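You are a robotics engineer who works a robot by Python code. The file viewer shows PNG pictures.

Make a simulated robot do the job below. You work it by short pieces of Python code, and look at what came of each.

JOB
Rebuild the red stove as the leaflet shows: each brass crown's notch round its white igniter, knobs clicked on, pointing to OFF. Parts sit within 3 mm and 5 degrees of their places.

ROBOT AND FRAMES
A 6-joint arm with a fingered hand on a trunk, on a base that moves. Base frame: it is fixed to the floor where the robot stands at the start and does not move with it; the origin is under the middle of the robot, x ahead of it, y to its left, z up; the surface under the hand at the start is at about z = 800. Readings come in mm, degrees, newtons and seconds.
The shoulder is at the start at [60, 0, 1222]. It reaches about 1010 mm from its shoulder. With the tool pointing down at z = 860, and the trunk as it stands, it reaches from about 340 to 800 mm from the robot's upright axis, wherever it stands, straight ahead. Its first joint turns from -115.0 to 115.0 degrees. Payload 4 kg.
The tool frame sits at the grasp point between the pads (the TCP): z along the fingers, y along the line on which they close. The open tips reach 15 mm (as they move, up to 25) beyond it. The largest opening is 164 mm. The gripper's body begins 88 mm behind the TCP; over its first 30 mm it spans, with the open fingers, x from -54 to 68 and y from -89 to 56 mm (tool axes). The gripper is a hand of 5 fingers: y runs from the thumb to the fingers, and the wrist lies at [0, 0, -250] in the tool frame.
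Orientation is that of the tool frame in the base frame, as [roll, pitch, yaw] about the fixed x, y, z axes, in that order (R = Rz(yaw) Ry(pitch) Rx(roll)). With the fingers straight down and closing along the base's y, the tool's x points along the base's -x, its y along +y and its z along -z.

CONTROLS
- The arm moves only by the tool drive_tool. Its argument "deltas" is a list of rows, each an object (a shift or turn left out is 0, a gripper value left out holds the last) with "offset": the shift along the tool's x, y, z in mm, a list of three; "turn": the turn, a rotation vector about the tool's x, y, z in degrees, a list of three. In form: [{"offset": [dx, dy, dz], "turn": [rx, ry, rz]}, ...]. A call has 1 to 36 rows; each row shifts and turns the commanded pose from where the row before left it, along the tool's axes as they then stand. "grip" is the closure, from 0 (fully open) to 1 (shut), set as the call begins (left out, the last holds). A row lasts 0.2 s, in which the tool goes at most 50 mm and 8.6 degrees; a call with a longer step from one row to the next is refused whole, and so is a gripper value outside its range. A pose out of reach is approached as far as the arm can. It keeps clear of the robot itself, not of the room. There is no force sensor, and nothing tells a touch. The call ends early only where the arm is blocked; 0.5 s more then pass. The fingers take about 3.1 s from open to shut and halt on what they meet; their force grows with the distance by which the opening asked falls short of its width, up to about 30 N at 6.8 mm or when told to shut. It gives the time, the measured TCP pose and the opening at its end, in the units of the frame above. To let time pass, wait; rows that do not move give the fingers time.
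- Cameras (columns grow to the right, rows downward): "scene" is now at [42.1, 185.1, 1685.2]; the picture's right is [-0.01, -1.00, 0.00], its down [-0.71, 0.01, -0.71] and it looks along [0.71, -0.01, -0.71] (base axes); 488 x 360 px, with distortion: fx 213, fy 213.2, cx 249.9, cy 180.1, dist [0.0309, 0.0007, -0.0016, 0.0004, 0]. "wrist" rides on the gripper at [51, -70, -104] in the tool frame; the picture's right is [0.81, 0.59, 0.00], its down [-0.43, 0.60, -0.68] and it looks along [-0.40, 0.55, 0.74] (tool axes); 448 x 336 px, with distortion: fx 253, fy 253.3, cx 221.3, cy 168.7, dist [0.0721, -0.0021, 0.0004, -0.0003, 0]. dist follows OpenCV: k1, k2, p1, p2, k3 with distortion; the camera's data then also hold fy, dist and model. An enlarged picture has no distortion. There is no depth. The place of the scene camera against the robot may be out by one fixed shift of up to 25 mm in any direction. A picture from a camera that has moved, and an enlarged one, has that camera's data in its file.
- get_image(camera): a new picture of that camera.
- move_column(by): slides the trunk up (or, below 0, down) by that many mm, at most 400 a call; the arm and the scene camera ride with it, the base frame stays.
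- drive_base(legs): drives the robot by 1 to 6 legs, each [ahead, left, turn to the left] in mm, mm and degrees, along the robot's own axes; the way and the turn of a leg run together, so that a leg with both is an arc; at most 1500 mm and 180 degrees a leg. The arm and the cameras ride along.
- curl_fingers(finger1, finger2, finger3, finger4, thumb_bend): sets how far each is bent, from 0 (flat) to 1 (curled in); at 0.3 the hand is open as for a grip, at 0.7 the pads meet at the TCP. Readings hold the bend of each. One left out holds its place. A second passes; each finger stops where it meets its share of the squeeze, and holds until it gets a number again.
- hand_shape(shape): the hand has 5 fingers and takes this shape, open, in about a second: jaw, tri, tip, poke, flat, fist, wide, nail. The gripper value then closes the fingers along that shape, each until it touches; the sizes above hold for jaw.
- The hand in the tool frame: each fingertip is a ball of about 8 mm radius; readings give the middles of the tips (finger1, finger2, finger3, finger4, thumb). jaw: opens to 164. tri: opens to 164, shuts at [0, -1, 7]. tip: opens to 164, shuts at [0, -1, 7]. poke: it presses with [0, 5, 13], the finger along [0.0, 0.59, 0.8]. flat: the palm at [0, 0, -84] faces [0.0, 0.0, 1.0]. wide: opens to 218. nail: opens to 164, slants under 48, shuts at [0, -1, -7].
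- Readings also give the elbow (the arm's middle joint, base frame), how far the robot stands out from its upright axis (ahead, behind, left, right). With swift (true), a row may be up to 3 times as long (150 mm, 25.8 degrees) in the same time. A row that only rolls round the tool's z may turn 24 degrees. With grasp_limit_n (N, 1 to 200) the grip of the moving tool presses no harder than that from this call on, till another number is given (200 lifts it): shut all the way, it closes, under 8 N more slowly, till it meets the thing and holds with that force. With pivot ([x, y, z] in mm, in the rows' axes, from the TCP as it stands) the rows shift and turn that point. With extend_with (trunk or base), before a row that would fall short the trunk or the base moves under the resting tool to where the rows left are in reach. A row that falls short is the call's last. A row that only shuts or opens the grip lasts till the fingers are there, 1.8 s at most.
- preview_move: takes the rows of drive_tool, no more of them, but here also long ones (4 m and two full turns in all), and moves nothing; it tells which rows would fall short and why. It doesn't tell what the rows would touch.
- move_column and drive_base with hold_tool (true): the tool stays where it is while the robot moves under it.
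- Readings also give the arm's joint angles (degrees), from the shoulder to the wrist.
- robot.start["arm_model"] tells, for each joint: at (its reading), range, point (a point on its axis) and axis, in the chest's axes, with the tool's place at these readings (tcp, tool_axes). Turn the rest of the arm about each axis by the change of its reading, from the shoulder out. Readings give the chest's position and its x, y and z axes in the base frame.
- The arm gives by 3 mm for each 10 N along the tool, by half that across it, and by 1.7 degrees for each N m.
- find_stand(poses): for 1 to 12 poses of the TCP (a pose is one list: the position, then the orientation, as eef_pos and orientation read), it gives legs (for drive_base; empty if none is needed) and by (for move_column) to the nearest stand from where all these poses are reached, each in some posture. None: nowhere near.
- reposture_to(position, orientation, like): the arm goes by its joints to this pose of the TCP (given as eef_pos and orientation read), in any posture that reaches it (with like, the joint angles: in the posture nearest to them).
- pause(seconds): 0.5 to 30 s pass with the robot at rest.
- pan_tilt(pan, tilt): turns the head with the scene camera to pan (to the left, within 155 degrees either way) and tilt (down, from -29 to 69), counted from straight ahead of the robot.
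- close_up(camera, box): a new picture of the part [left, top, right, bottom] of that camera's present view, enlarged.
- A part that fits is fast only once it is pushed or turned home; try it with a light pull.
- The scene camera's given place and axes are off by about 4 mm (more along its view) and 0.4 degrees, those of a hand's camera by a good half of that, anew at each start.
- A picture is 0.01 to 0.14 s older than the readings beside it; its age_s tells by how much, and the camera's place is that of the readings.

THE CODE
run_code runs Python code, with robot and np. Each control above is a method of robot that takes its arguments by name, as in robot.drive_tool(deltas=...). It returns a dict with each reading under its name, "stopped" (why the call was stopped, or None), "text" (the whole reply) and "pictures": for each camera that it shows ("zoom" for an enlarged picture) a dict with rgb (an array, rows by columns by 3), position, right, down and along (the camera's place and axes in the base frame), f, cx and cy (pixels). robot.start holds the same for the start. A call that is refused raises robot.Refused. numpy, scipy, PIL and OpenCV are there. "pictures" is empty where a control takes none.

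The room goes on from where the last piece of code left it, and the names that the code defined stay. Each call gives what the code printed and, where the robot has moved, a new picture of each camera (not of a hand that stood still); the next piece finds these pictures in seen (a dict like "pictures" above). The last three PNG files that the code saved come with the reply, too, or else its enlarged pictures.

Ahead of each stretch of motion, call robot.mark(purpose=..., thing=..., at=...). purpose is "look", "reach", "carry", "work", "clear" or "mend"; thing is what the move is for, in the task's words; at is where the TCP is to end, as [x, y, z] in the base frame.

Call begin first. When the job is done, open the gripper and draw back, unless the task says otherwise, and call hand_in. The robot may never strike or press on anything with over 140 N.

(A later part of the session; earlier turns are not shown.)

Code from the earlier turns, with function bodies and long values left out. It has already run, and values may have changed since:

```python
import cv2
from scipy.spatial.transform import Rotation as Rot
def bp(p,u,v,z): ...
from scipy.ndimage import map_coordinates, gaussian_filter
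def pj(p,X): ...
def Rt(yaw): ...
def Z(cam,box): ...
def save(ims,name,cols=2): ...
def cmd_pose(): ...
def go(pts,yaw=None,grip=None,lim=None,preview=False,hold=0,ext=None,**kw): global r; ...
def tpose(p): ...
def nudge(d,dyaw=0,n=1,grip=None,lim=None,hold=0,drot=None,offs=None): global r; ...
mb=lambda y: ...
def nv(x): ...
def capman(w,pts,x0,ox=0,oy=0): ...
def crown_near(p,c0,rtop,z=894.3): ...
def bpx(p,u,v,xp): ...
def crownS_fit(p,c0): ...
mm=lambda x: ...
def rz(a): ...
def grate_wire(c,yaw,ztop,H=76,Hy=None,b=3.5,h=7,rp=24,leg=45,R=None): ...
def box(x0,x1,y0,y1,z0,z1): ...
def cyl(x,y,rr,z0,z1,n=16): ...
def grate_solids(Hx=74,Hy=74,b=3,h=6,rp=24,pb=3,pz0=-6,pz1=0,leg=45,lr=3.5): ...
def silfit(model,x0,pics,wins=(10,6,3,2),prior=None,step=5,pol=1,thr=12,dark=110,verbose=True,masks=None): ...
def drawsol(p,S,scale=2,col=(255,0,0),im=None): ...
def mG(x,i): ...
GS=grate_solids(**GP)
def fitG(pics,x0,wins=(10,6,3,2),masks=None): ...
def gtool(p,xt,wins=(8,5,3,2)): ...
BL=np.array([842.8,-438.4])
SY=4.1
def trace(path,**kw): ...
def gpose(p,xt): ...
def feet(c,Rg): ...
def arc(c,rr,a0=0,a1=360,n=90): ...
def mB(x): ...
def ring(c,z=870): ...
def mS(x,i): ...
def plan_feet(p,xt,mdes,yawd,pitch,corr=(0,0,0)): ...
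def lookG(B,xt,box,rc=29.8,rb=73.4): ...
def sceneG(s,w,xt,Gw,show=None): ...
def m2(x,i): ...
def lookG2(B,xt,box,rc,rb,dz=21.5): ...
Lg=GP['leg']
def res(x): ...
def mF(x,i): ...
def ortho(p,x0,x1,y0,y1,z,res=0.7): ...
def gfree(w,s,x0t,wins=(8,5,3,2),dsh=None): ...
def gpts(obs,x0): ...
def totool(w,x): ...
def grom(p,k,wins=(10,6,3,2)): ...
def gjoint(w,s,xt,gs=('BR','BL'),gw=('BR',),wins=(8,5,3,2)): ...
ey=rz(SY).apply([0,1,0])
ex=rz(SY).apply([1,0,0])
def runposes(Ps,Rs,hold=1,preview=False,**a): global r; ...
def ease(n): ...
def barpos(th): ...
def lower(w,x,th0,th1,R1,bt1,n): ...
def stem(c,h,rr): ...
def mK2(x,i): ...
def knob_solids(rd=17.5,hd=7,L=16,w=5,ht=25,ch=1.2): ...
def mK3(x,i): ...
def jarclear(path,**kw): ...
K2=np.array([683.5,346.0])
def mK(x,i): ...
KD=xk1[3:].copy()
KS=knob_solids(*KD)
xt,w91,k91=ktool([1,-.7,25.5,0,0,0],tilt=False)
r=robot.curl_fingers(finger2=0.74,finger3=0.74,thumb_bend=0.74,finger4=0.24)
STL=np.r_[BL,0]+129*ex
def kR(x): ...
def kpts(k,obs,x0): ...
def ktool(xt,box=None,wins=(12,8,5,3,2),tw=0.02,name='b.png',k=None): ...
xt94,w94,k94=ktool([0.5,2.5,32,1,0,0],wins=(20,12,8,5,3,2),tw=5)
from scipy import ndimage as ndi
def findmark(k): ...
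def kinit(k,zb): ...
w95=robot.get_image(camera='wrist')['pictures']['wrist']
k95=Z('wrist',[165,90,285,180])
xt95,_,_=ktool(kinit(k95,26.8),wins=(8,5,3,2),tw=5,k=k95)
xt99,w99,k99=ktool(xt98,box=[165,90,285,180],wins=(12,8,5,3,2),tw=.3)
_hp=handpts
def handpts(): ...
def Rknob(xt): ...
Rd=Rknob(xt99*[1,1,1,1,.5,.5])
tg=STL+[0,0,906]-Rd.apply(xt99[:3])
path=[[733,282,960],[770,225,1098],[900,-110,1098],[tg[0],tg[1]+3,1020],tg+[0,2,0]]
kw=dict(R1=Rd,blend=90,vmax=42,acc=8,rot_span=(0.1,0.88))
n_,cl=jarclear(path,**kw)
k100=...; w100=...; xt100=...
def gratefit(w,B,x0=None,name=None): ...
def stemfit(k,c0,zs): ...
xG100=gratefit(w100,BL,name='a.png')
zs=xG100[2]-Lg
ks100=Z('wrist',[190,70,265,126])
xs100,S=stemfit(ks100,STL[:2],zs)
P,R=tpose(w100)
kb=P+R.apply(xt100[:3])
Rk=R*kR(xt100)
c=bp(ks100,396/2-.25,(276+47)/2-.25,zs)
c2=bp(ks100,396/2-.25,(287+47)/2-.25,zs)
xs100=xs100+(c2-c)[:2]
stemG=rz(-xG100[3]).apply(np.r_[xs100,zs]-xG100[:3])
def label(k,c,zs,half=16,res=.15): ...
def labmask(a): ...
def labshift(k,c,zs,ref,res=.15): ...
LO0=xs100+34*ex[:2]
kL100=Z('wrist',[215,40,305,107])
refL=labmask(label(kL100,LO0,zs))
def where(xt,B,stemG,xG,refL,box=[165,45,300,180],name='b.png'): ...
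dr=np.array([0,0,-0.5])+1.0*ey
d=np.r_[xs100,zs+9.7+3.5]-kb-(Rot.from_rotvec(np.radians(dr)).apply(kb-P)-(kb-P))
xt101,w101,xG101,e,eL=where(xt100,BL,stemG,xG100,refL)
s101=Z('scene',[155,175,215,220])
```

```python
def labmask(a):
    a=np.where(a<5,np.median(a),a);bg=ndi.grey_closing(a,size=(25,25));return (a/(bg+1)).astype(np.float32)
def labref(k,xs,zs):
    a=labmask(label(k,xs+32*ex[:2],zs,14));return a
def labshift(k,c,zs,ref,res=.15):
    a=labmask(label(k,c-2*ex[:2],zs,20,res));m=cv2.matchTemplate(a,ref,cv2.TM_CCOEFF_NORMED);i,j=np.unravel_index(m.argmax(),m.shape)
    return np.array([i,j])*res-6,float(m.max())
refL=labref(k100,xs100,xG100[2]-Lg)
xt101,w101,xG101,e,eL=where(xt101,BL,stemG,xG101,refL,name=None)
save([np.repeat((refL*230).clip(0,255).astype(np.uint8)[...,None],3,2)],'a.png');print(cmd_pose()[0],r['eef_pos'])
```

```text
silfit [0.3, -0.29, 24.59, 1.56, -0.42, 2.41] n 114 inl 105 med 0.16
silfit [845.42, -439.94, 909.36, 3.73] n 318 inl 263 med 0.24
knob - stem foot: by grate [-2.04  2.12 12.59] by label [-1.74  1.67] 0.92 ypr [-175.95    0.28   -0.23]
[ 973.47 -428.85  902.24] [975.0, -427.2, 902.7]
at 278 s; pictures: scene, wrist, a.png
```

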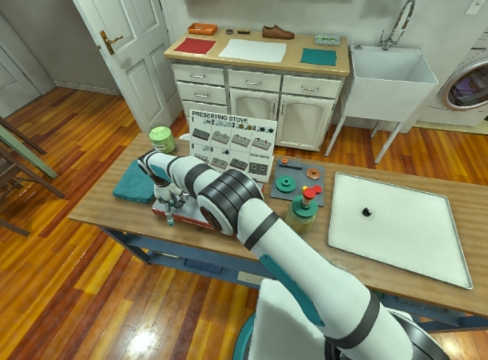

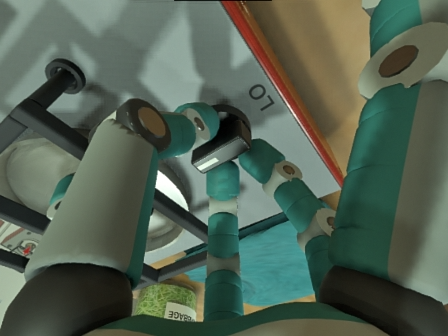

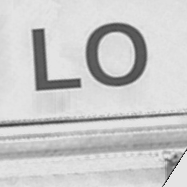

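```python
nudge(None,offs=[[1.2,-1.2,-0.6],[0.6,-0.6,-1.2]])
xt102,w102,xG102,e,eL=where(xt101,BL,stemG,xG101,refL,name=None)
```

```text
t 278.5 pos [975.7, -430.5, 901.2] ori [179.9, 2.0, 2.4] w 14.8 stopped None j [-60.1, 68.7, 0.0, 50.1, -2.0, 60.1, -23.3] chest [1310.4, 243.5, 1222.0] {}
settled [ 974.01 -431.8   900.01] [179.78   2.1    2.54] moved [ 2.21 -2.5  -3.36] asked [ 1.8 -1.8 -1.8]
silfit [0.29, -0.33, 24.53, 0.98, -0.68, 2.04] n 110 inl 97 med 0.17
silfit [845.04, -440.1, 907.37, 3.84] n 314 inl 264 med 0.32
knob - stem foot: by grate [ 0.56 -0.4  11.29] by label [ 0.26 -0.55] 0.91 ypr [-176.47   -0.06   -0.51]
at 278 s; pictures: scene, wrist, 1135_zoom.png, 1136_zoom.png, 1137_zoom.png
```

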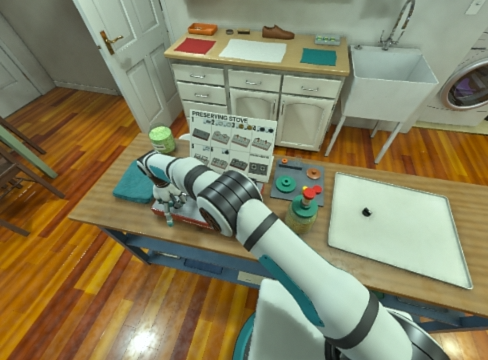

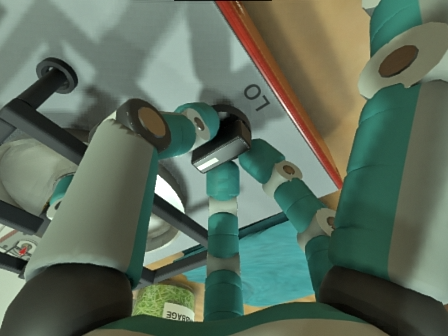

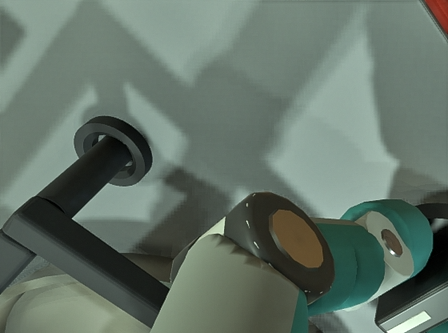

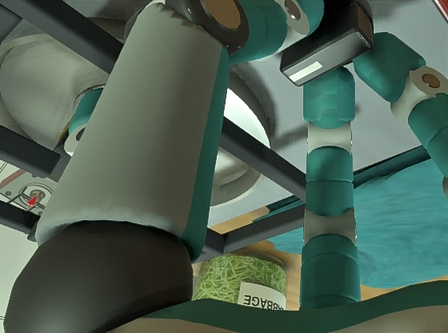

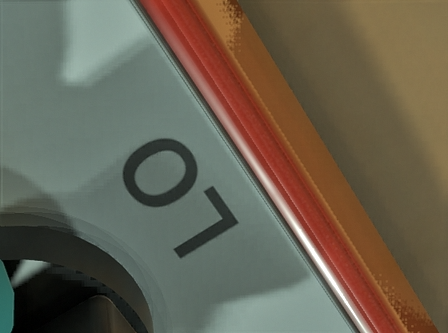

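```python
robot.mark(purpose='work',thing='first knob',at=[974,-430.5,888])
nudge(None,offs=[[-.2,.2,-2],[0,0,-2.5],[0,0,-2.5]])
xt103,w103,xG103,e,eL=where(xt102,BL,stemG,xG102,refL)
```

```text
t 279.4 pos [975.6, -429.5, 892.5] ori [-180.0, 2.0, 2.4] w 14.8 stopped None j [-60.1, 69.6, 0.0, 49.5, -2.0, 59.9, -23.4] chest [1310.4, 243.4, 1221.9] {}
settled [ 974.09 -430.54  892.33] [179.8    2.02   2.5 ] moved [ 0.08  1.27 -7.69] asked [-0.2  0.2 -7. ]
silfit [0.37, -0.35, 24.59, 1.74, -0.43, 2.4] n 111 inl 93 med 0.25
silfit [845.96, -438.78, 907.55, 3.68] n 298 inl 231 med 0.37
knob - stem foot: by grate [-0.2  -0.06  3.35] by label [-0.35 -0.21] 0.91 ypr [-175.75    0.37   -0.29]
at 279 s; pictures: scene, wrist, b.png
```

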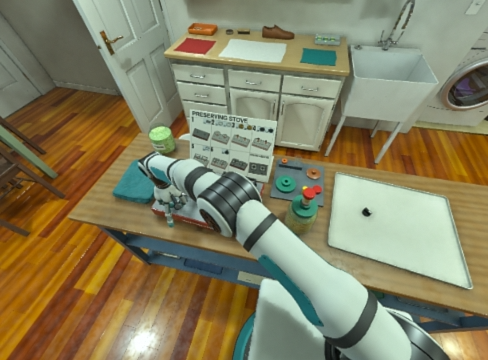

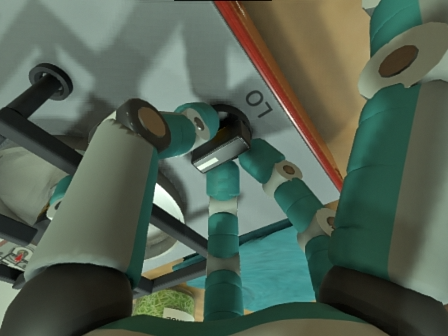

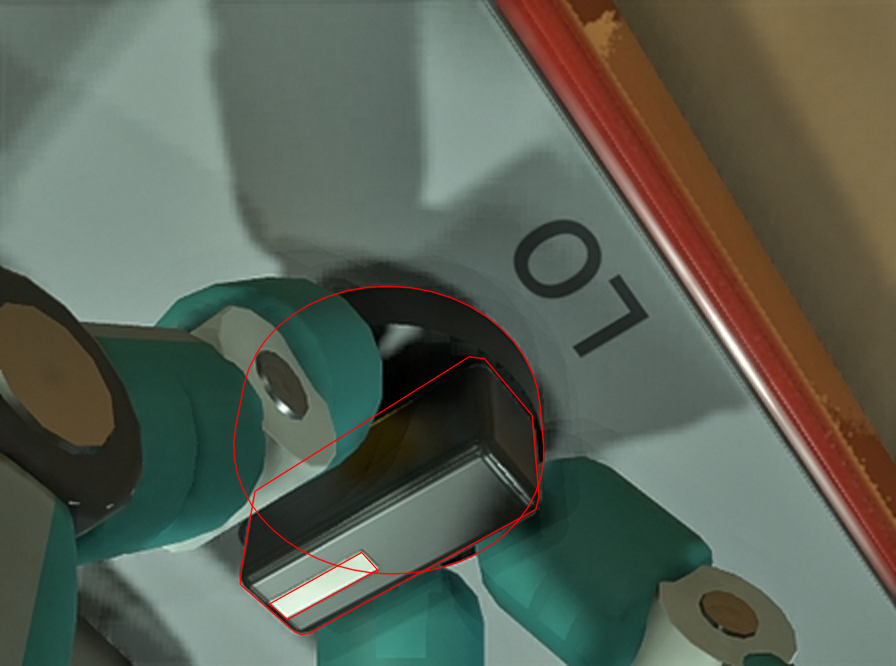

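```python
nudge(None,offs=[[0,0,-2.5],[0,0,-2.5],[0,0,-2.5]],hold=1);print(r['fingertips'])
xt104,w104,xG104,e,eL=where(xt103,BL,stemG,xG103,refL);print(cmd_pose()[0])
```

```text
t 280.3 pos [974.8, -430.0, 890.7] ori [179.9, 2.1, 2.4] w 14.9 stopped None j [-60.1, 70.1, 0.0, 49.1, -2.1, 59.8, -23.3] chest [1311.8, 245.0, 1222.7] {}
settled [ 973.05 -430.79  891.71] [179.81   2.13   2.46] moved [-1.04 -0.25 -0.61] asked [ 0.   0.  -7.5]
[[89.2, -29.0, 4.8], [9.6, 13.7, 6.8], [-9.8, 13.9, 8.2], [-89.2, -29.5, 5.7], [0.5, -18.6, 8.2]]
silfit [0.49, -0.62, 24.25, 1.74, -0.63, 2.71] n 123 inl 92 med 0.31
silfit [844.6, -439.5, 908.62, 3.81] n 298 inl 218 med 0.44
knob - stem foot: by grate [0.22 0.4  2.  ] by label [-0.08  0.4 ] 0.9 ypr [-175.8     0.58   -0.5 ]
[ 975.23 -430.48  885.88]
at 280 s; pictures: scene, wrist, b.png
```

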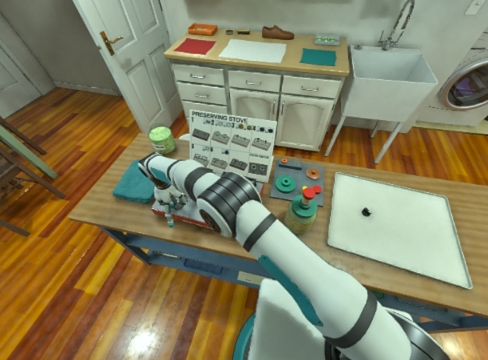

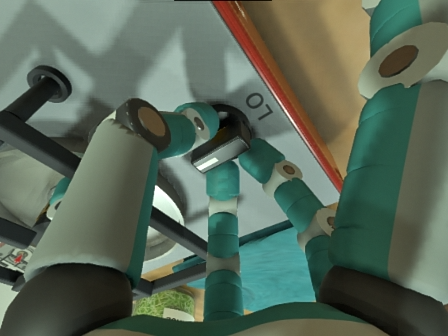

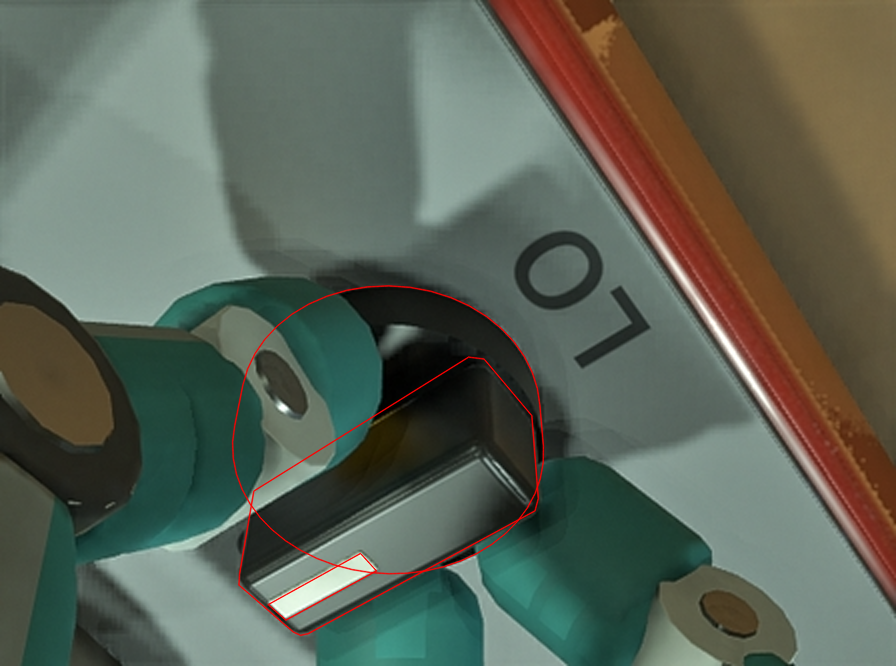

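```python
nudge(None,offs=[[0,0,-2.5],[0,0,-2.5]],hold=1);print(r['fingertips'])
xt105,w105,xG105,e,eL=where(xt104,BL,stemG,xG104,refL);print(cmd_pose()[0])
```

```text
t 281.0 pos [974.9, -430.2, 890.6] ori [179.9, 2.3, 2.4] w 15.0 stopped None j [-60.2, 70.4, 0.0, 48.6, -2.3, 60.0, -23.1] chest [1311.5, 246.1, 1221.6] {}
settled [ 972.41 -430.31  891.7 ] [179.83   2.24   2.51] moved [-0.63  0.47 -0.01] asked [ 0.  0. -5.]
[[89.2, -29.0, 4.8], [9.6, 13.7, 6.8], [-9.8, 13.9, 8.2], [-89.2, -29.5, 5.7], [0.5, -18.6, 8.2]]
silfit [0.42, -0.79, 24.17, 1.47, -0.62, 2.62] n 126 inl 96 med 0.3
silfit [843.88, -438.87, 908.72, 3.79] n 294 inl 225 med 0.46
knob - stem foot: by grate [0.18 0.46 1.98] by label [-0.12  0.31] 0.9 ypr [-176.01    0.37   -0.5 ]
[ 975.29 -430.48  880.88]
at 281 s; pictures: scene, wrist, b.png
```

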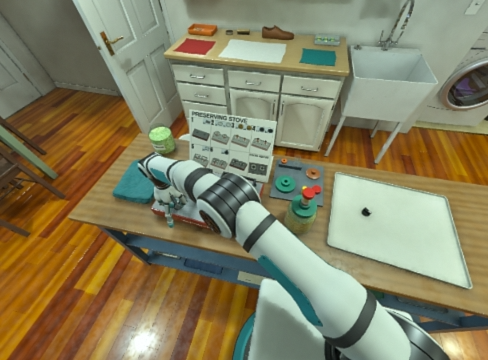

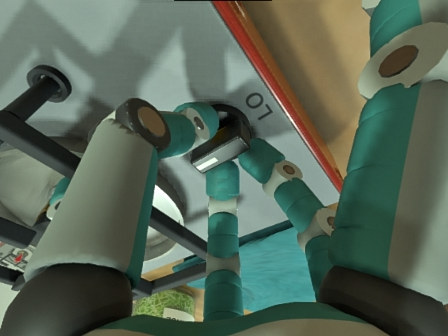

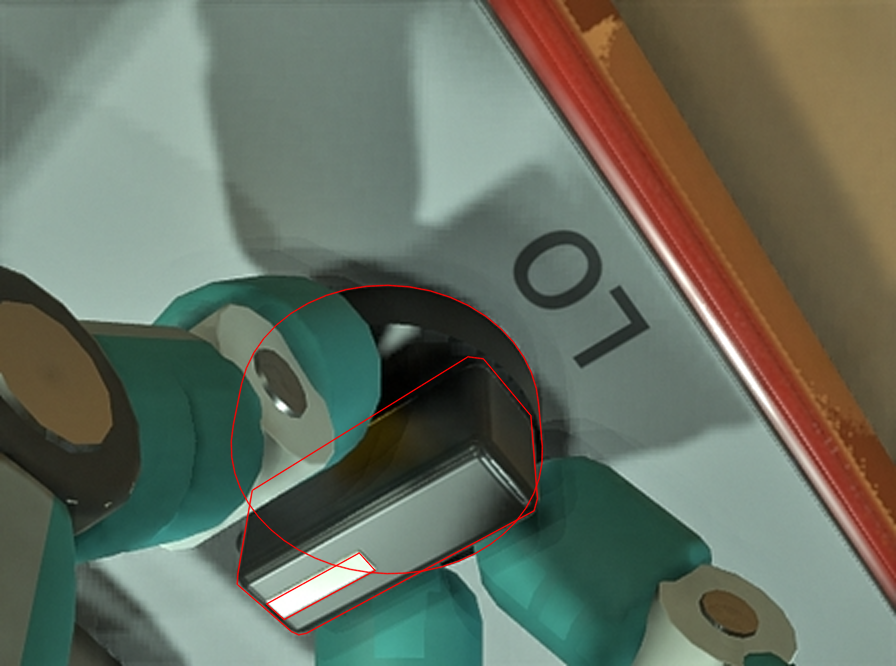

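```python
nudge(None,offs=[[0,0,4],[0,0,4],[0,0,2.5],[0,0,1.7],[0,0,1.3]],hold=1);print(r['fingertips'])
xt106,w106,xG106,e,eL=where(xt105,BL,stemG,xG105,refL);print(cmd_pose()[0])
```

```text
t 282.5 pos [975.6, -428.7, 895.8] ori [179.9, 2.0, 2.3] w 14.9 stopped None j [-60.2, 69.3, 0.0, 49.8, -2.1, 59.8, -23.2] chest [1310.9, 243.4, 1220.1] {}
settled [ 973.77 -431.3   896.01] [179.7    2.2    2.48] moved [ 1.35 -0.99  4.31] asked [ 0.   0.  13.5]
[[89.2, -29.0, 4.8], [9.6, 13.7, 6.8], [-11.0, 13.9, 8.1], [-89.2, -29.5, 5.7], [0.5, -18.6, 8.2]]
silfit [0.32, -0.59, 24.64, 1.72, -0.12, 3.09] n 111 inl 94 med 0.21
silfit [845.24, -439.28, 909.15, 3.69] n 305 inl 251 med 0.33
knob - stem foot: by grate [ 0.07 -0.15  5.39] by label [ 0.07 -0.45] 0.91 ypr [-175.79    0.89    0.11]
[ 975.14 -430.47  894.31]
at 282 s; pictures: scene, wrist, b.png
```

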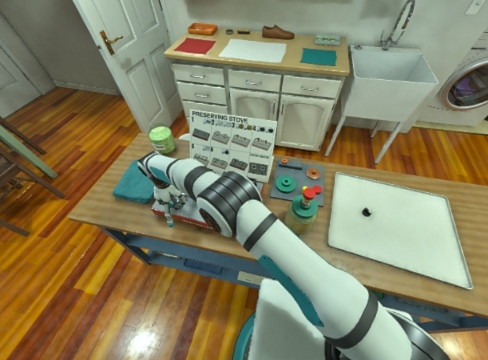

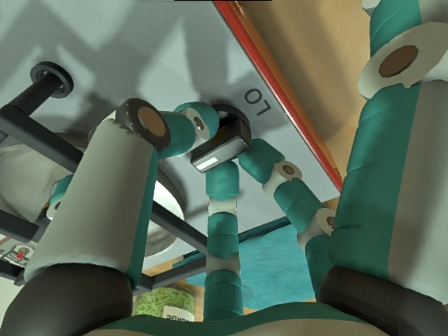

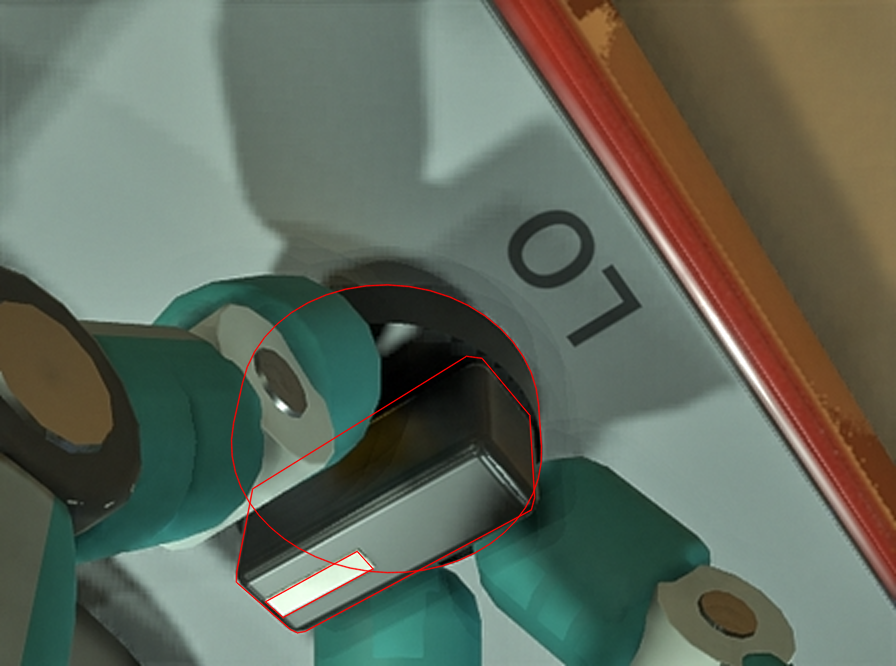

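```python
nudge(None,offs=[[0,0,-3],[0,0,-3],[0,0,-3.5],[0,0,-3.5],[0,0,-3]],hold=2);print(r['fingertips'])
xt107,w107,xG107,e,eL=where(xt106,BL,stemG,xG106,refL);print(cmd_pose()[0])
kz107=Z('wrist',[200,85,275,141]);save([cv2.resize(kz107['rgb'],None,fx=2,fy=2,interpolation=cv2.INTER_CUBIC)],'a.png')
```

```text
t 283.9 pos [974.9, -428.9, 891.5] ori [-179.9, 2.3, 2.4] w 15.8 stopped None j [-60.3, 71.1, 0.0, 47.4, -2.4, 60.7, -23.0] chest [1312.9, 245.4, 1222.0] {}
settled [ 975.54 -432.6   890.72] [179.95   2.32   2.42] moved [ 1.78 -1.3  -5.29] asked [  0.   0. -16.]
[[89.2, -29.0, 4.8], [9.9, 13.7, 7.1], [-10.9, 12.3, 8.5], [-89.2, -29.5, 5.7], [0.5, -19.0, 8.0]]
silfit [0.34, -1.32, 24.12, 1.44, -0.29, 2.91] n 115 inl 94 med 0.27
silfit [846.98, -440.28, 907.98, 3.67] n 287 inl 218 med 0.38
knob - stem foot: by grate [0.06 0.43 1.79] by label [-0.09  0.28] 0.9 ypr [-176.14    0.59   -0.3 ]
[ 974.88 -430.27  878.38]
at 284 s; pictures: scene, wrist, b.png, a.png
```

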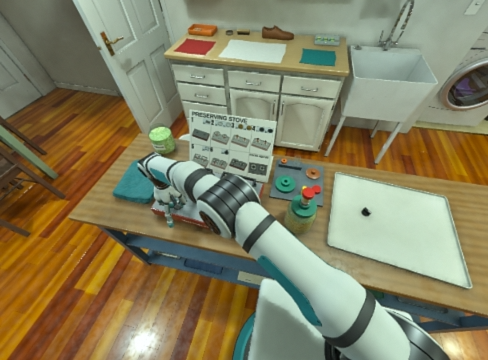

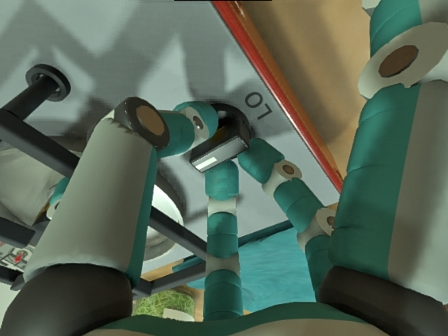

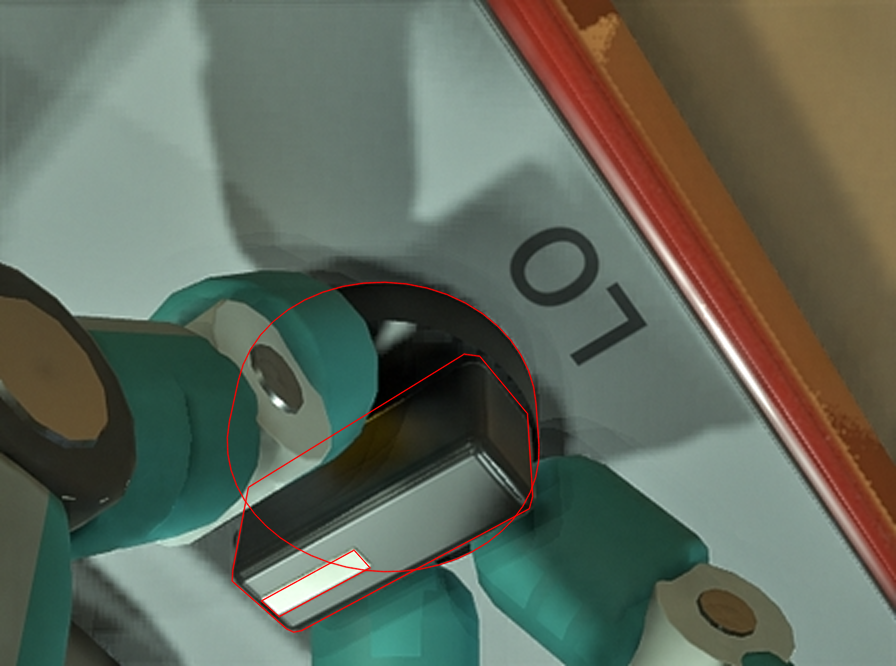

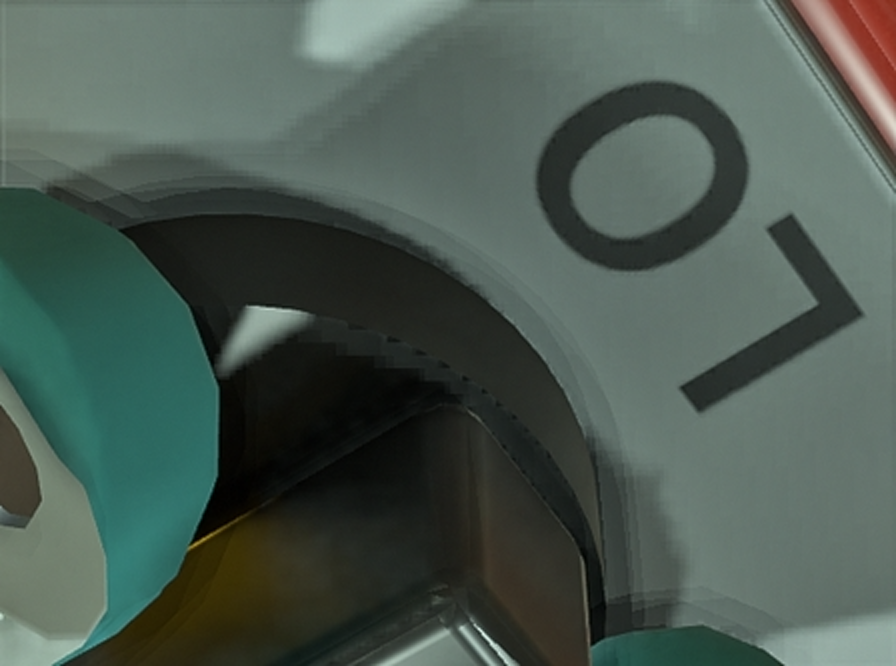

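```python
nudge(None,offs=[[0,0,3.5],[0,0,3.5],[0,0,2.5],[0,0,1.3]]);
xt108,w108,xG108,e,eL=where(xt107,BL,stemG,xG107,refL,name=None)
nudge(None,offs=[[0,0,0],[0,0,0],[0,0,1.5],[0,0,1.5],[0,0,1.5],[0,0,1.5]],grip=1.0,lim=3,hold=1);print(r['fingertips'])
xt109,w109,xG109,e,eL=where(xt108+[0,0,1.5,0,0,0],BL,stemG,xG108,refL);print(cmd_pose()[0])
```

```text
t 284.9 pos [974.8, -428.6, 891.6] ori [-179.9, 2.1, 2.3] w 15.7 stopped None j [-60.1, 70.0, 0.0, 49.0, -2.2, 60.0, -23.2] chest [1311.2, 243.3, 1220.9] {}
settled [ 974.51 -430.18  891.82] [179.95   2.21   2.4 ] moved [-1.03  2.42  1.09] asked [ 0.   0.  10.8]
silfit [0.32, -1.22, 24.19, 1.46, -0.39, 2.69] n 119 inl 93 med 0.3
silfit [846.06, -437.86, 909.07, 3.62] n 289 inl 221 med 0.34
knob - stem foot: by grate [-0.03  0.45  1.73] by label [-0.18  0.3 ] 0.9 ypr [-176.13    0.48   -0.4 ]
t 286.8 pos [975.3, -430.0, 895.9] ori [179.9, 2.1, 2.4] w 14.5 stopped None j [-60.1, 69.2, 0.0, 49.9, -2.0, 59.8, -23.4] chest [1309.1, 242.2, 1220.6] {}
settled [ 975.09 -430.    895.63] [179.87   2.11   2.48] moved [0.58 0.19 3.81] asked [0. 0. 6.]
[[99.4, -32.3, -1.3], [7.2, 10.4, 6.2], [-8.1, 11.1, 5.9], [-100.0, -31.7, -0.6], [-0.3, -15.0, 6.5]]
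silfit [0.79, -1.35, 28.3, -0.87, -1.6, 1.75] n 115 inl 108 med 0.17
silfit [846.79, -438.14, 908.32, 3.88] n 292 inl 221 med 0.37
knob - stem foot: by grate [0.21 0.41 2.15] by label [-0.09  0.41] 0.91 ypr [-178.39   -0.37   -1.43]
[ 975.16 -430.23  895.2 ]
at 287 s; pictures: scene, wrist, b.png
```

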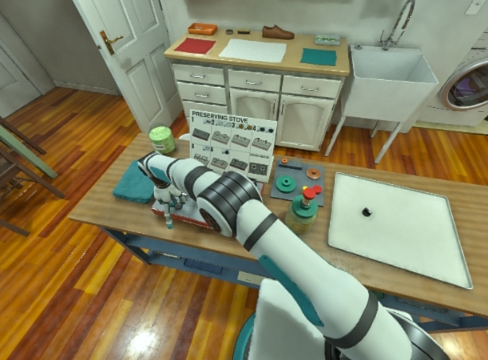

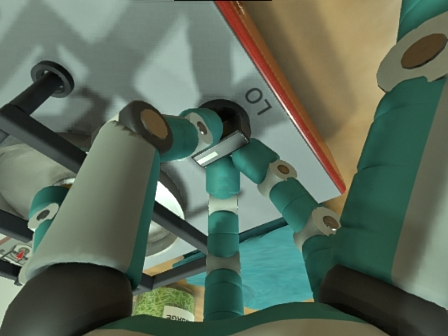

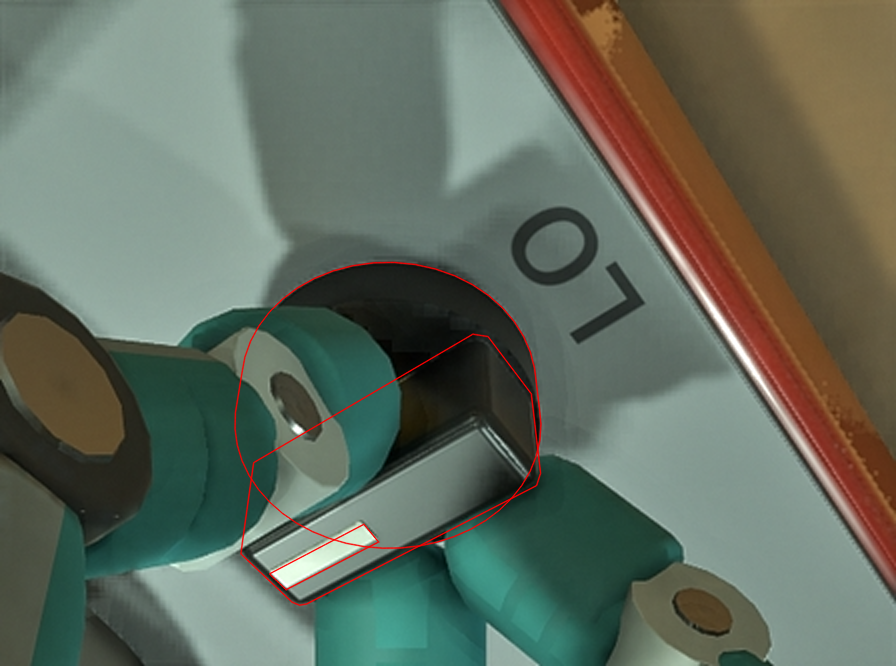

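```python
nudge(None,offs=[[0,0,-2],[0,0,-2],[0,0,-1]],dyaw=2.3,hold=1);print(r['fingertips'])
xt110,w110,xG110,e,eL=where(xt109-[0,0,3,0,0,0],BL,stemG,xG109,refL);print(cmd_pose()[0])
```

```text
t 287.7 pos [974.1, -430.0, 891.5] ori [-179.9, 1.9, 4.5] w 14.7 stopped None j [-60.1, 70.2, 0.0, 48.7, -2.0, 60.2, -25.5] chest [1310.5, 243.4, 1221.0] {}
settled [ 972.75 -431.86  892.44] [179.96   2.04   4.54] moved [-2.34 -1.86 -3.19] asked [ 0.  0. -5.]
[[101.7, -33.8, -2.3], [7.2, 10.4, 6.2], [-7.4, 9.8, 4.4], [-102.2, -31.9, -1.4], [-0.3, -15.0, 6.5]]
silfit [1.01, -1.65, 25.21, -1.5, -1.22, 2.55] n 125 inl 109 med 0.21
silfit [845.03, -439.25, 908.73, 3.73] n 287 inl 219 med 0.34
knob - stem foot: by grate [-0.1   0.37  1.64] by label [-0.1   0.22] 0.92 ypr [-176.96    0.51   -1.13]
[ 975.15 -430.42  890.11]
at 288 s; pictures: scene, wrist, b.png
```

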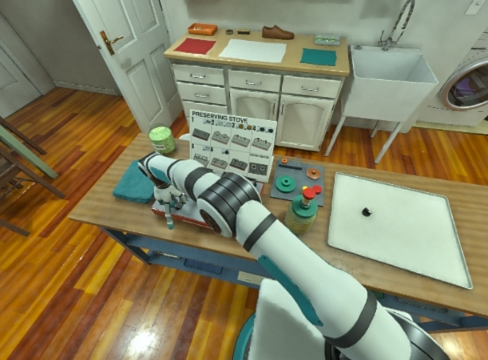

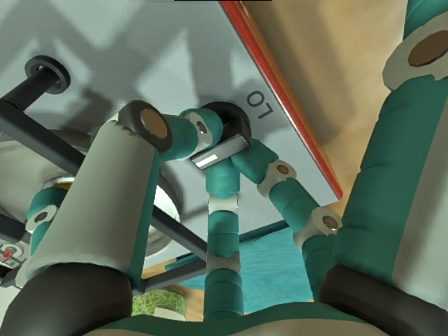

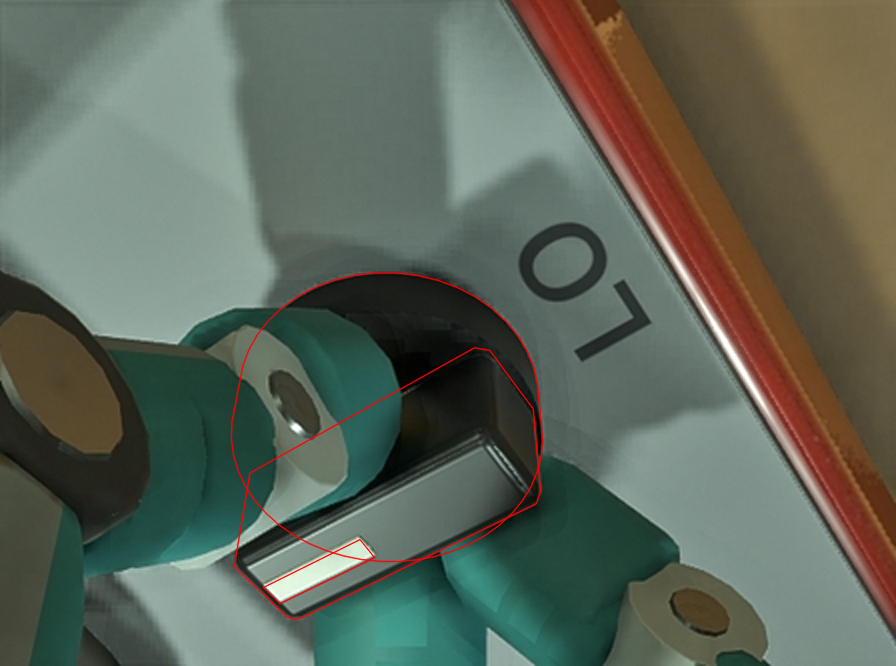

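```python
nudge(None,offs=[[0,0,1.5],[0,0,1.5],[0,0,1.2],[0,0,1.0]],hold=1);print(r['fingertips'])
xt111,w111,xG111,e,eL=where(xt110+[0,0,1.5,0,0,0],BL,stemG,xG110,refL);print(cmd_pose()[0])
```

```text
t 289.0 pos [974.1, -431.2, 895.0] ori [-180.0, 1.9, 4.5] w 14.1 stopped None j [-60.0, 69.6, 0.0, 49.2, -1.9, 60.1, -25.6] chest [1311.3, 241.4, 1221.8] {}
settled [ 972.41 -431.74  894.5 ] [179.85   1.96   4.55] moved [-0.34  0.11  2.06] asked [0.  0.  5.2]
[[101.6, -32.7, -1.5], [7.2, 10.4, 6.2], [-7.8, 10.1, 6.1], [-102.1, -33.0, -2.6], [-0.3, -15.0, 6.5]]
silfit [1.39, -1.52, 27.44, -1.05, -0.96, 2.49] n 120 inl 109 med 0.2
silfit [845.05, -439.16, 908.63, 3.68] n 277 inl 235 med 0.34
knob - stem foot: by grate [-0.13  0.34  1.56] by label [-0.13  0.19] 0.92 ypr [-176.5     0.53   -0.77]
[ 975.01 -430.09  895.44]
at 289 s; pictures: scene, wrist, b.png
```

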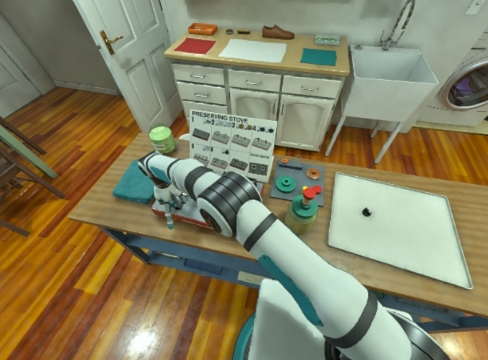

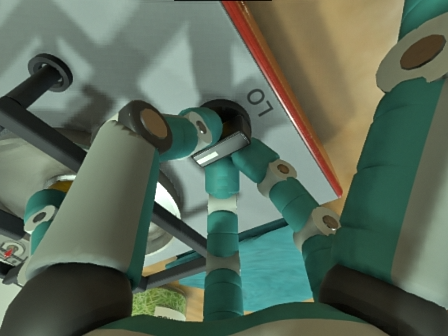

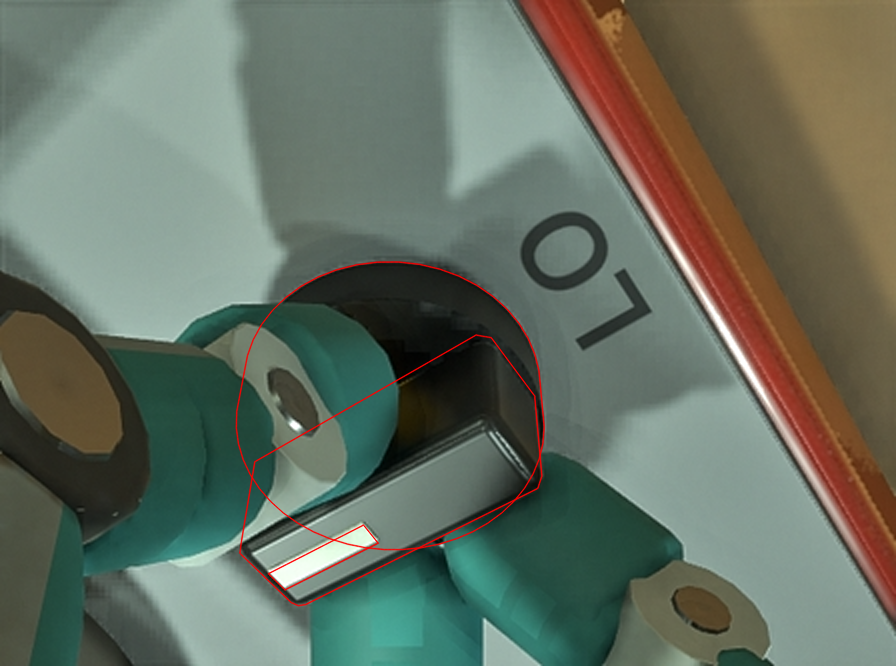

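```python
robot.mark(purpose='clear',thing='first knob',at=[974,-431,925])
nudge(None,offs=[[0,0,0],[0,0,3],[0,0,8],[0,0,11],[0,0,8]],grip=0.73,lim=14,hold=1);print(r['fingertips'])
w=robot.get_image(camera='wrist')['pictures']['wrist'];k=Z('wrist',[165,55,285,145])
xt112,w112,xG112,e,eL=where(kinit(k,57.5),BL,stemG,xG111,refL,box=[165,55,285,145])
```

```text
t 291.8 pos [974.3, -430.3, 927.4] ori [-180.0, 1.9, 4.5] w 44.6 stopped None j [-60.1, 66.3, 0.0, 50.5, -1.9, 62.1, -25.6] chest [1311.3, 241.6, 1221.9] {}
settled [ 973.85 -431.17  927.08] [179.8    1.98   4.6 ] moved [ 1.44  0.57 32.58] asked [ 0.  0. 30.]
[[110.0, -34.6, -7.6], [17.5, 24.1, 6.3], [-18.1, 24.0, 7.1], [-112.7, -37.0, -11.2], [0.2, -30.1, 6.7]]
Traceback (most recent call last):
  File "code183", line 4, in <module>
    xt112,w112,xG112,e,eL=where(kinit(k,57.5),BL,stemG,xG111,refL,box=[165,55,285,145])
                                ~~~~~^^^^^^^^
  File "code164", line 15, in kinit
    q=inT(k);xs,ys=findmark(k);X=np.array([bp(q,u,v,zb-KD[4]) for u,v in zip(xs[::3],ys[::3])]);c=X.mean(0)
                   ~~~~~~~~^^^
  File "code164", line 13, in findmark
    return best[1],best[2]
           ~~~~^^^
TypeError: 'NoneType' object is not subscriptable
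at 292 s; pictures: scene, wrist, 1266_zoom.png
```

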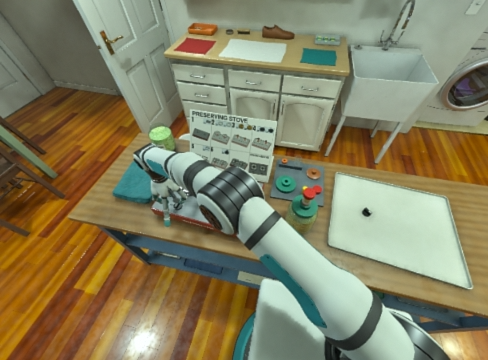

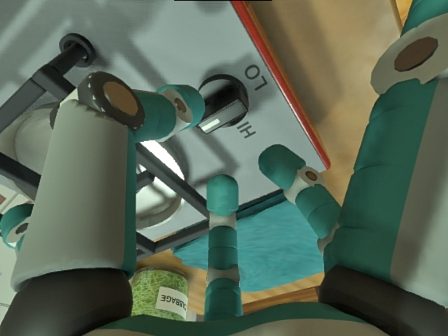

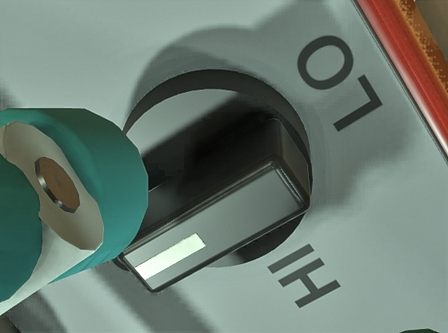

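```python
P,R=tpose(w);xG=gratefit(w,BL,xG111);st=xG[:3]+rz(xG[3]).apply(stemG)
xt0=np.r_[R.inv().apply(st+[0,.3,1.6]-P),-1,-.5,2]
xt112,w112,xG112,e,eL=where(xt0,BL,stemG,xG,refL,box=[165,55,285,145])
# stove's own direction from its front edge in the same picture
kE=Z('wrist',[220,0,340,170]);g=kE['rgb'].astype(float);red=(g[...,0]-g[...,1]>50)&(g[...,0]>1.9*g[...,1])
pts=[bp(kE,np.where(red[v])[0].min(),v,xG[2]-Lg) for v in range(20,300,6) if red[v].any()];pts=np.array(pts)
pf=np.polyfit(pts[:,1],pts[:,0],1);print('stove yaw by its front edge',-np.degrees(np.arctan(pf[0])),np.std(np.polyval(pf,pts[:,1])-pts[:,0]))
```

```text
silfit [846.14, -438.82, 908.51, 3.84] n 298 inl 237 med 0.25
silfit [2.33, -1.35, 60.06, -1.79, -0.32, 1.93] n 187 inl 183 med 0.1
silfit [846.13, -438.83, 908.51, 3.84] n 299 inl 238 med 0.26
knob - stem foot: by grate [ 0.08 -0.08  1.62] by label [-0.22  0.07] 0.93 ypr [-177.18   -0.04   -0.06]
stove yaw by its front edge 4.492964794246822 0.3246930316249534
at 292 s; pictures: b.png
```

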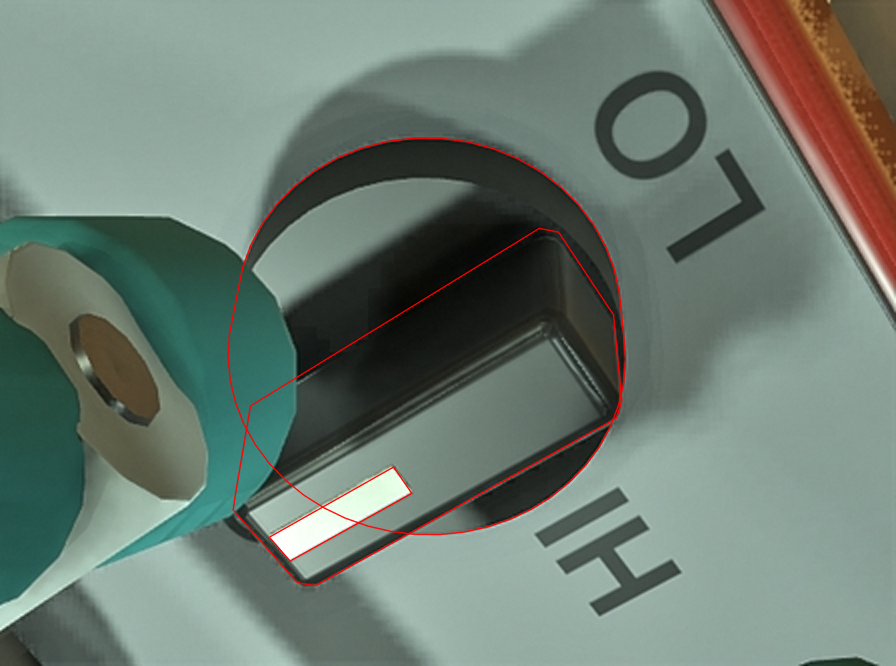

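```python
ims=[]
for w,xt,xG in ((w103,xt103,xG103),(w105,xt105,xG105),(w106,xt106,xG106),(w108,xt108,xG108),(w109,xt109,xG109),(w110,xt110,xG110),(w111,xt111,xG111),(w112,xt112,xG112)):
    P,R=tpose(w);kb=P+R.apply(xt[:3]);zt=kb[2]+KD[4]
    U,V=np.meshgrid(np.arange(-22,22,.1),np.arange(-22,22,.1),indexing='ij');X=kb*[1,1,0]+U[...,None]*ex+V[...,None]*ey+[0,0,zt]
    uv=pj(w,X.reshape(-1,3)).astype(np.float32);im=cv2.remap(w['rgb'],uv[:,0].reshape(U.shape),uv[:,1].reshape(U.shape),cv2.INTER_CUBIC)
    I=im.mean(2);m=(I>(np.percentile(I[70:190,205:235],70)*.5+np.percentile(I[80:190,245:255],50)*.5))&(U<-3.5)&(U>-14)&(abs(V)<3.5)
    a=np.polyfit(U[m],V[m],1);print('mark turn from OFF',round(np.degrees(np.arctan(a[0])),1),'by its middle',round(np.degrees(np.arctan(V[m].mean()/U[m].mean())),1))
    im[:,220]=(255,0,0);ims.append(im)
save(ims,'a.png',cols=4)
```

```text
mark turn from OFF -1.0 by its middle 0.2
mark turn from OFF -1.0 by its middle 0.0
mark turn from OFF -1.0 by its middle -1.0
mark turn from OFF -1.9 by its middle -0.4
mark turn from OFF -1.7 by its middle -0.0
mark turn from OFF -1.6 by its middle 0.1
mark turn from OFF -1.6 by its middle -0.3
mark turn from OFF -1.6 by its middle -1.7
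at 292 s; pictures: a.png
```

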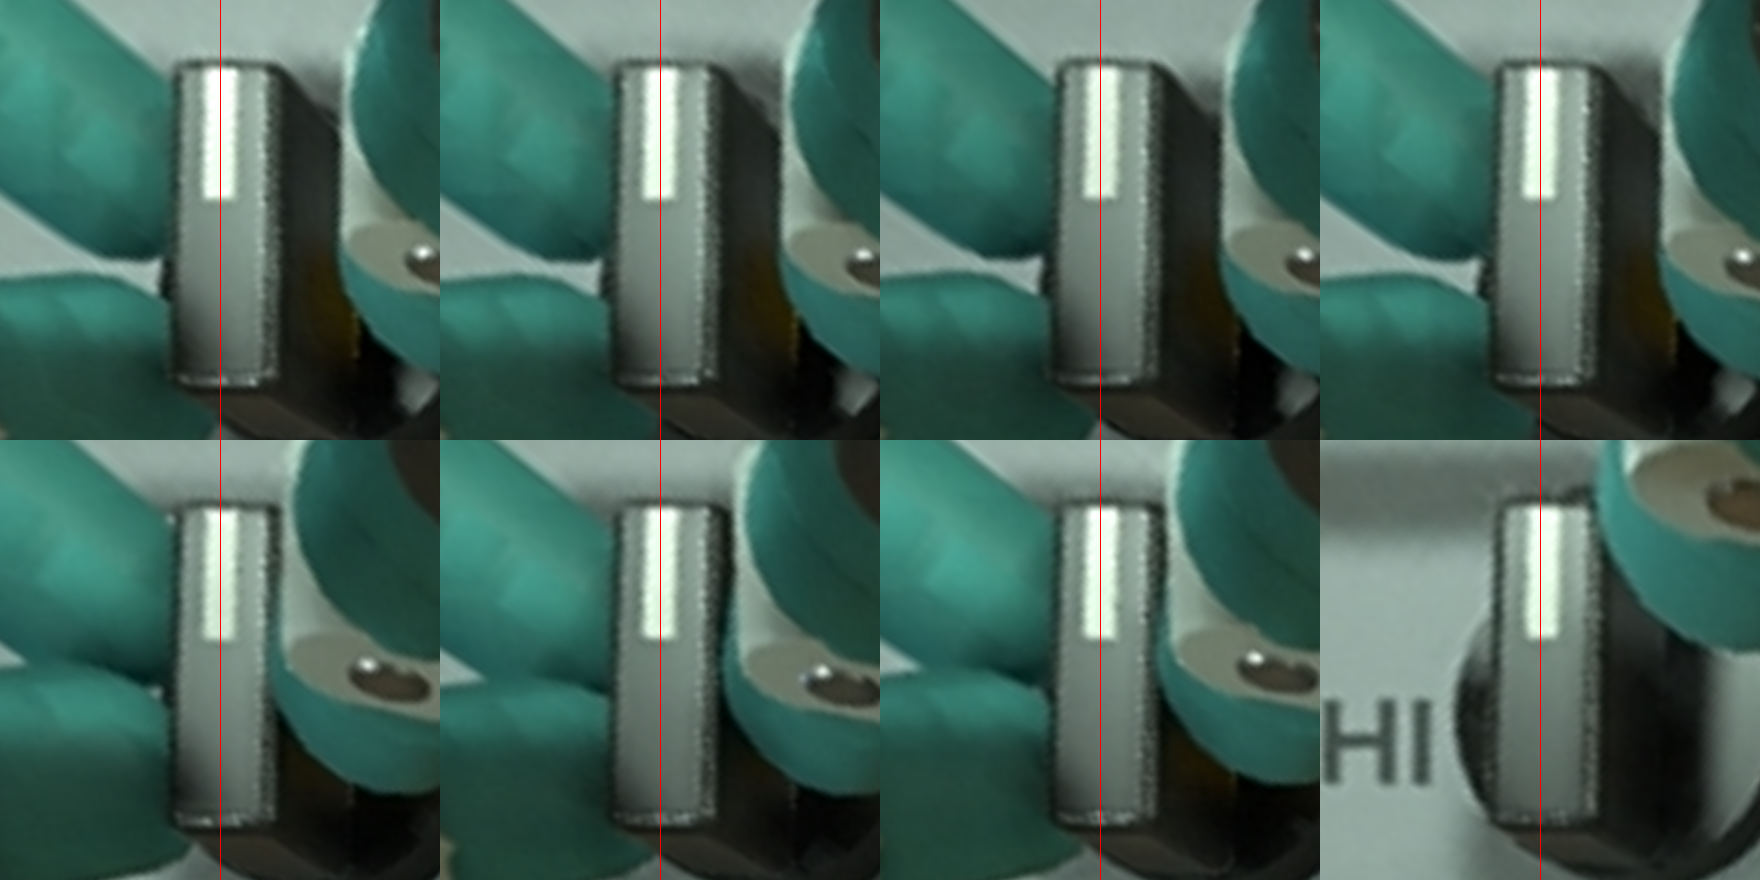

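```python
mKf=lambda x,i:[rz(x[2]).apply(s)+[x[0],x[1],802] for s in KS]
xk2=np.mean([silfit(mKf,[*K2,52],[w],wins=(6,4,2),step=2,dark=135) for w in (w94,w95,w91)],0);print(xk2)
def markyaw(k,kb,zt,az):
    e1=rz(az).apply([1,0,0]);e2=rz(az).apply([0,1,0])
    U,V=np.meshgrid(np.arange(3.5,14,.1),np.arange(-4,4,.05),indexing='ij');X=np.r_[kb[:2],zt]+U[...,None]*e1+V[...,None]*e2
    uv=pj(k,X.reshape(-1,3)).astype(np.float32);I=cv2.remap(k['rgb'],uv[:,0].reshape(U.shape),uv[:,1].reshape(U.shape),cv2.INTER_CUBIC).mean(2)
    G=np.gradient(gaussian_filter(I,(2,2)),axis=1);c=(V[0][G[:,:80].argmax(1)]+V[0][80+G[:,80:].argmin(1)])/2
    a=np.polyfit(U[:,0],c,1);return az+np.degrees(np.arctan(a[0]))
for k,xt in ((k95,xt95),(k99,xt99),(k100,xt100)):
    P,R=tpose(k);kb=P+R.apply(xt[:3]);az=(R*kR(xt)).as_euler('ZYX',degrees=True)[0];print('outline',round(az,1),'mark',round(markyaw(k,kb,kb[2]+KD[4],az),1))
Rd=Rt(xk2[2]-180);tg=np.r_[xk2[:2],832]-Rd.apply([1.0,-0.7,0])
robot.mark(purpose='reach',thing='second knob',at=[tg[0],tg[1],828])
path=[[965,-400,1030],[880,-100,1092],[735,230,1092],[tg[0],tg[1]-2,960],tg+[0,-1,0]]
kw=dict(R1=Rd,blend=100,vmax=44,acc=9,rot_span=(0.08,0.8))
n_,cl=jarclear(path,**kw);print(n_,cl);go(path,preview=True,**kw)
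if n_<=36 and cl>25:
    go(path,**kw)
    w113=robot.get_image(camera='wrist')['pictures']['wrist'];k113=Z('wrist',[165,85,285,175])
    xt113,_,_=ktool(kinit(k113,30),wins=(8,5,3,2),tw=5,k=k113)
```

```text
silfit [682.77, 349.32, 52.44] n 72 inl 65 med 0.18
silfit [682.5, 349.36, 52.29] n 79 inl 67 med 0.21
silfit [683.03, 350.45, 50.83] n 75 inl 67 med 0.19
[682.77 349.71  51.85]
outline 46.6 mark 46.4
outline 47.5 mark 45.6
outline -175.4 mark -177.4
28 27.0
28 every row is in reach
fingertips at the last pose, as now bent (base frame): [[642.0, 241.0, 840.0], [652.0, 350.0, 826.0], [674.0, 379.0, 825.0], [781.0, 416.0, 843.0], [706.0, 331.0, 826.0]]
t 298.6 pos [685.1, 349.6, 832.0] ori [-179.8, -0.2, -127.8] w 44.6 stopped None j [19.1, 55.3, 0.0, 89.5, 0.4, 35.2, 26.3] chest [1308.9, 246.5, 1221.0] {}
err [ 2.27 -0.33  0.  ] rows 28
init [ 1.   0.9 30.   0.2  0.   0. ]
silfit [0.78, 0.61, 29.9, 0.04, -0.22, 0.06] n 210 inl 188 med 0.15
at 299 s; pictures: scene, wrist, b.png
```

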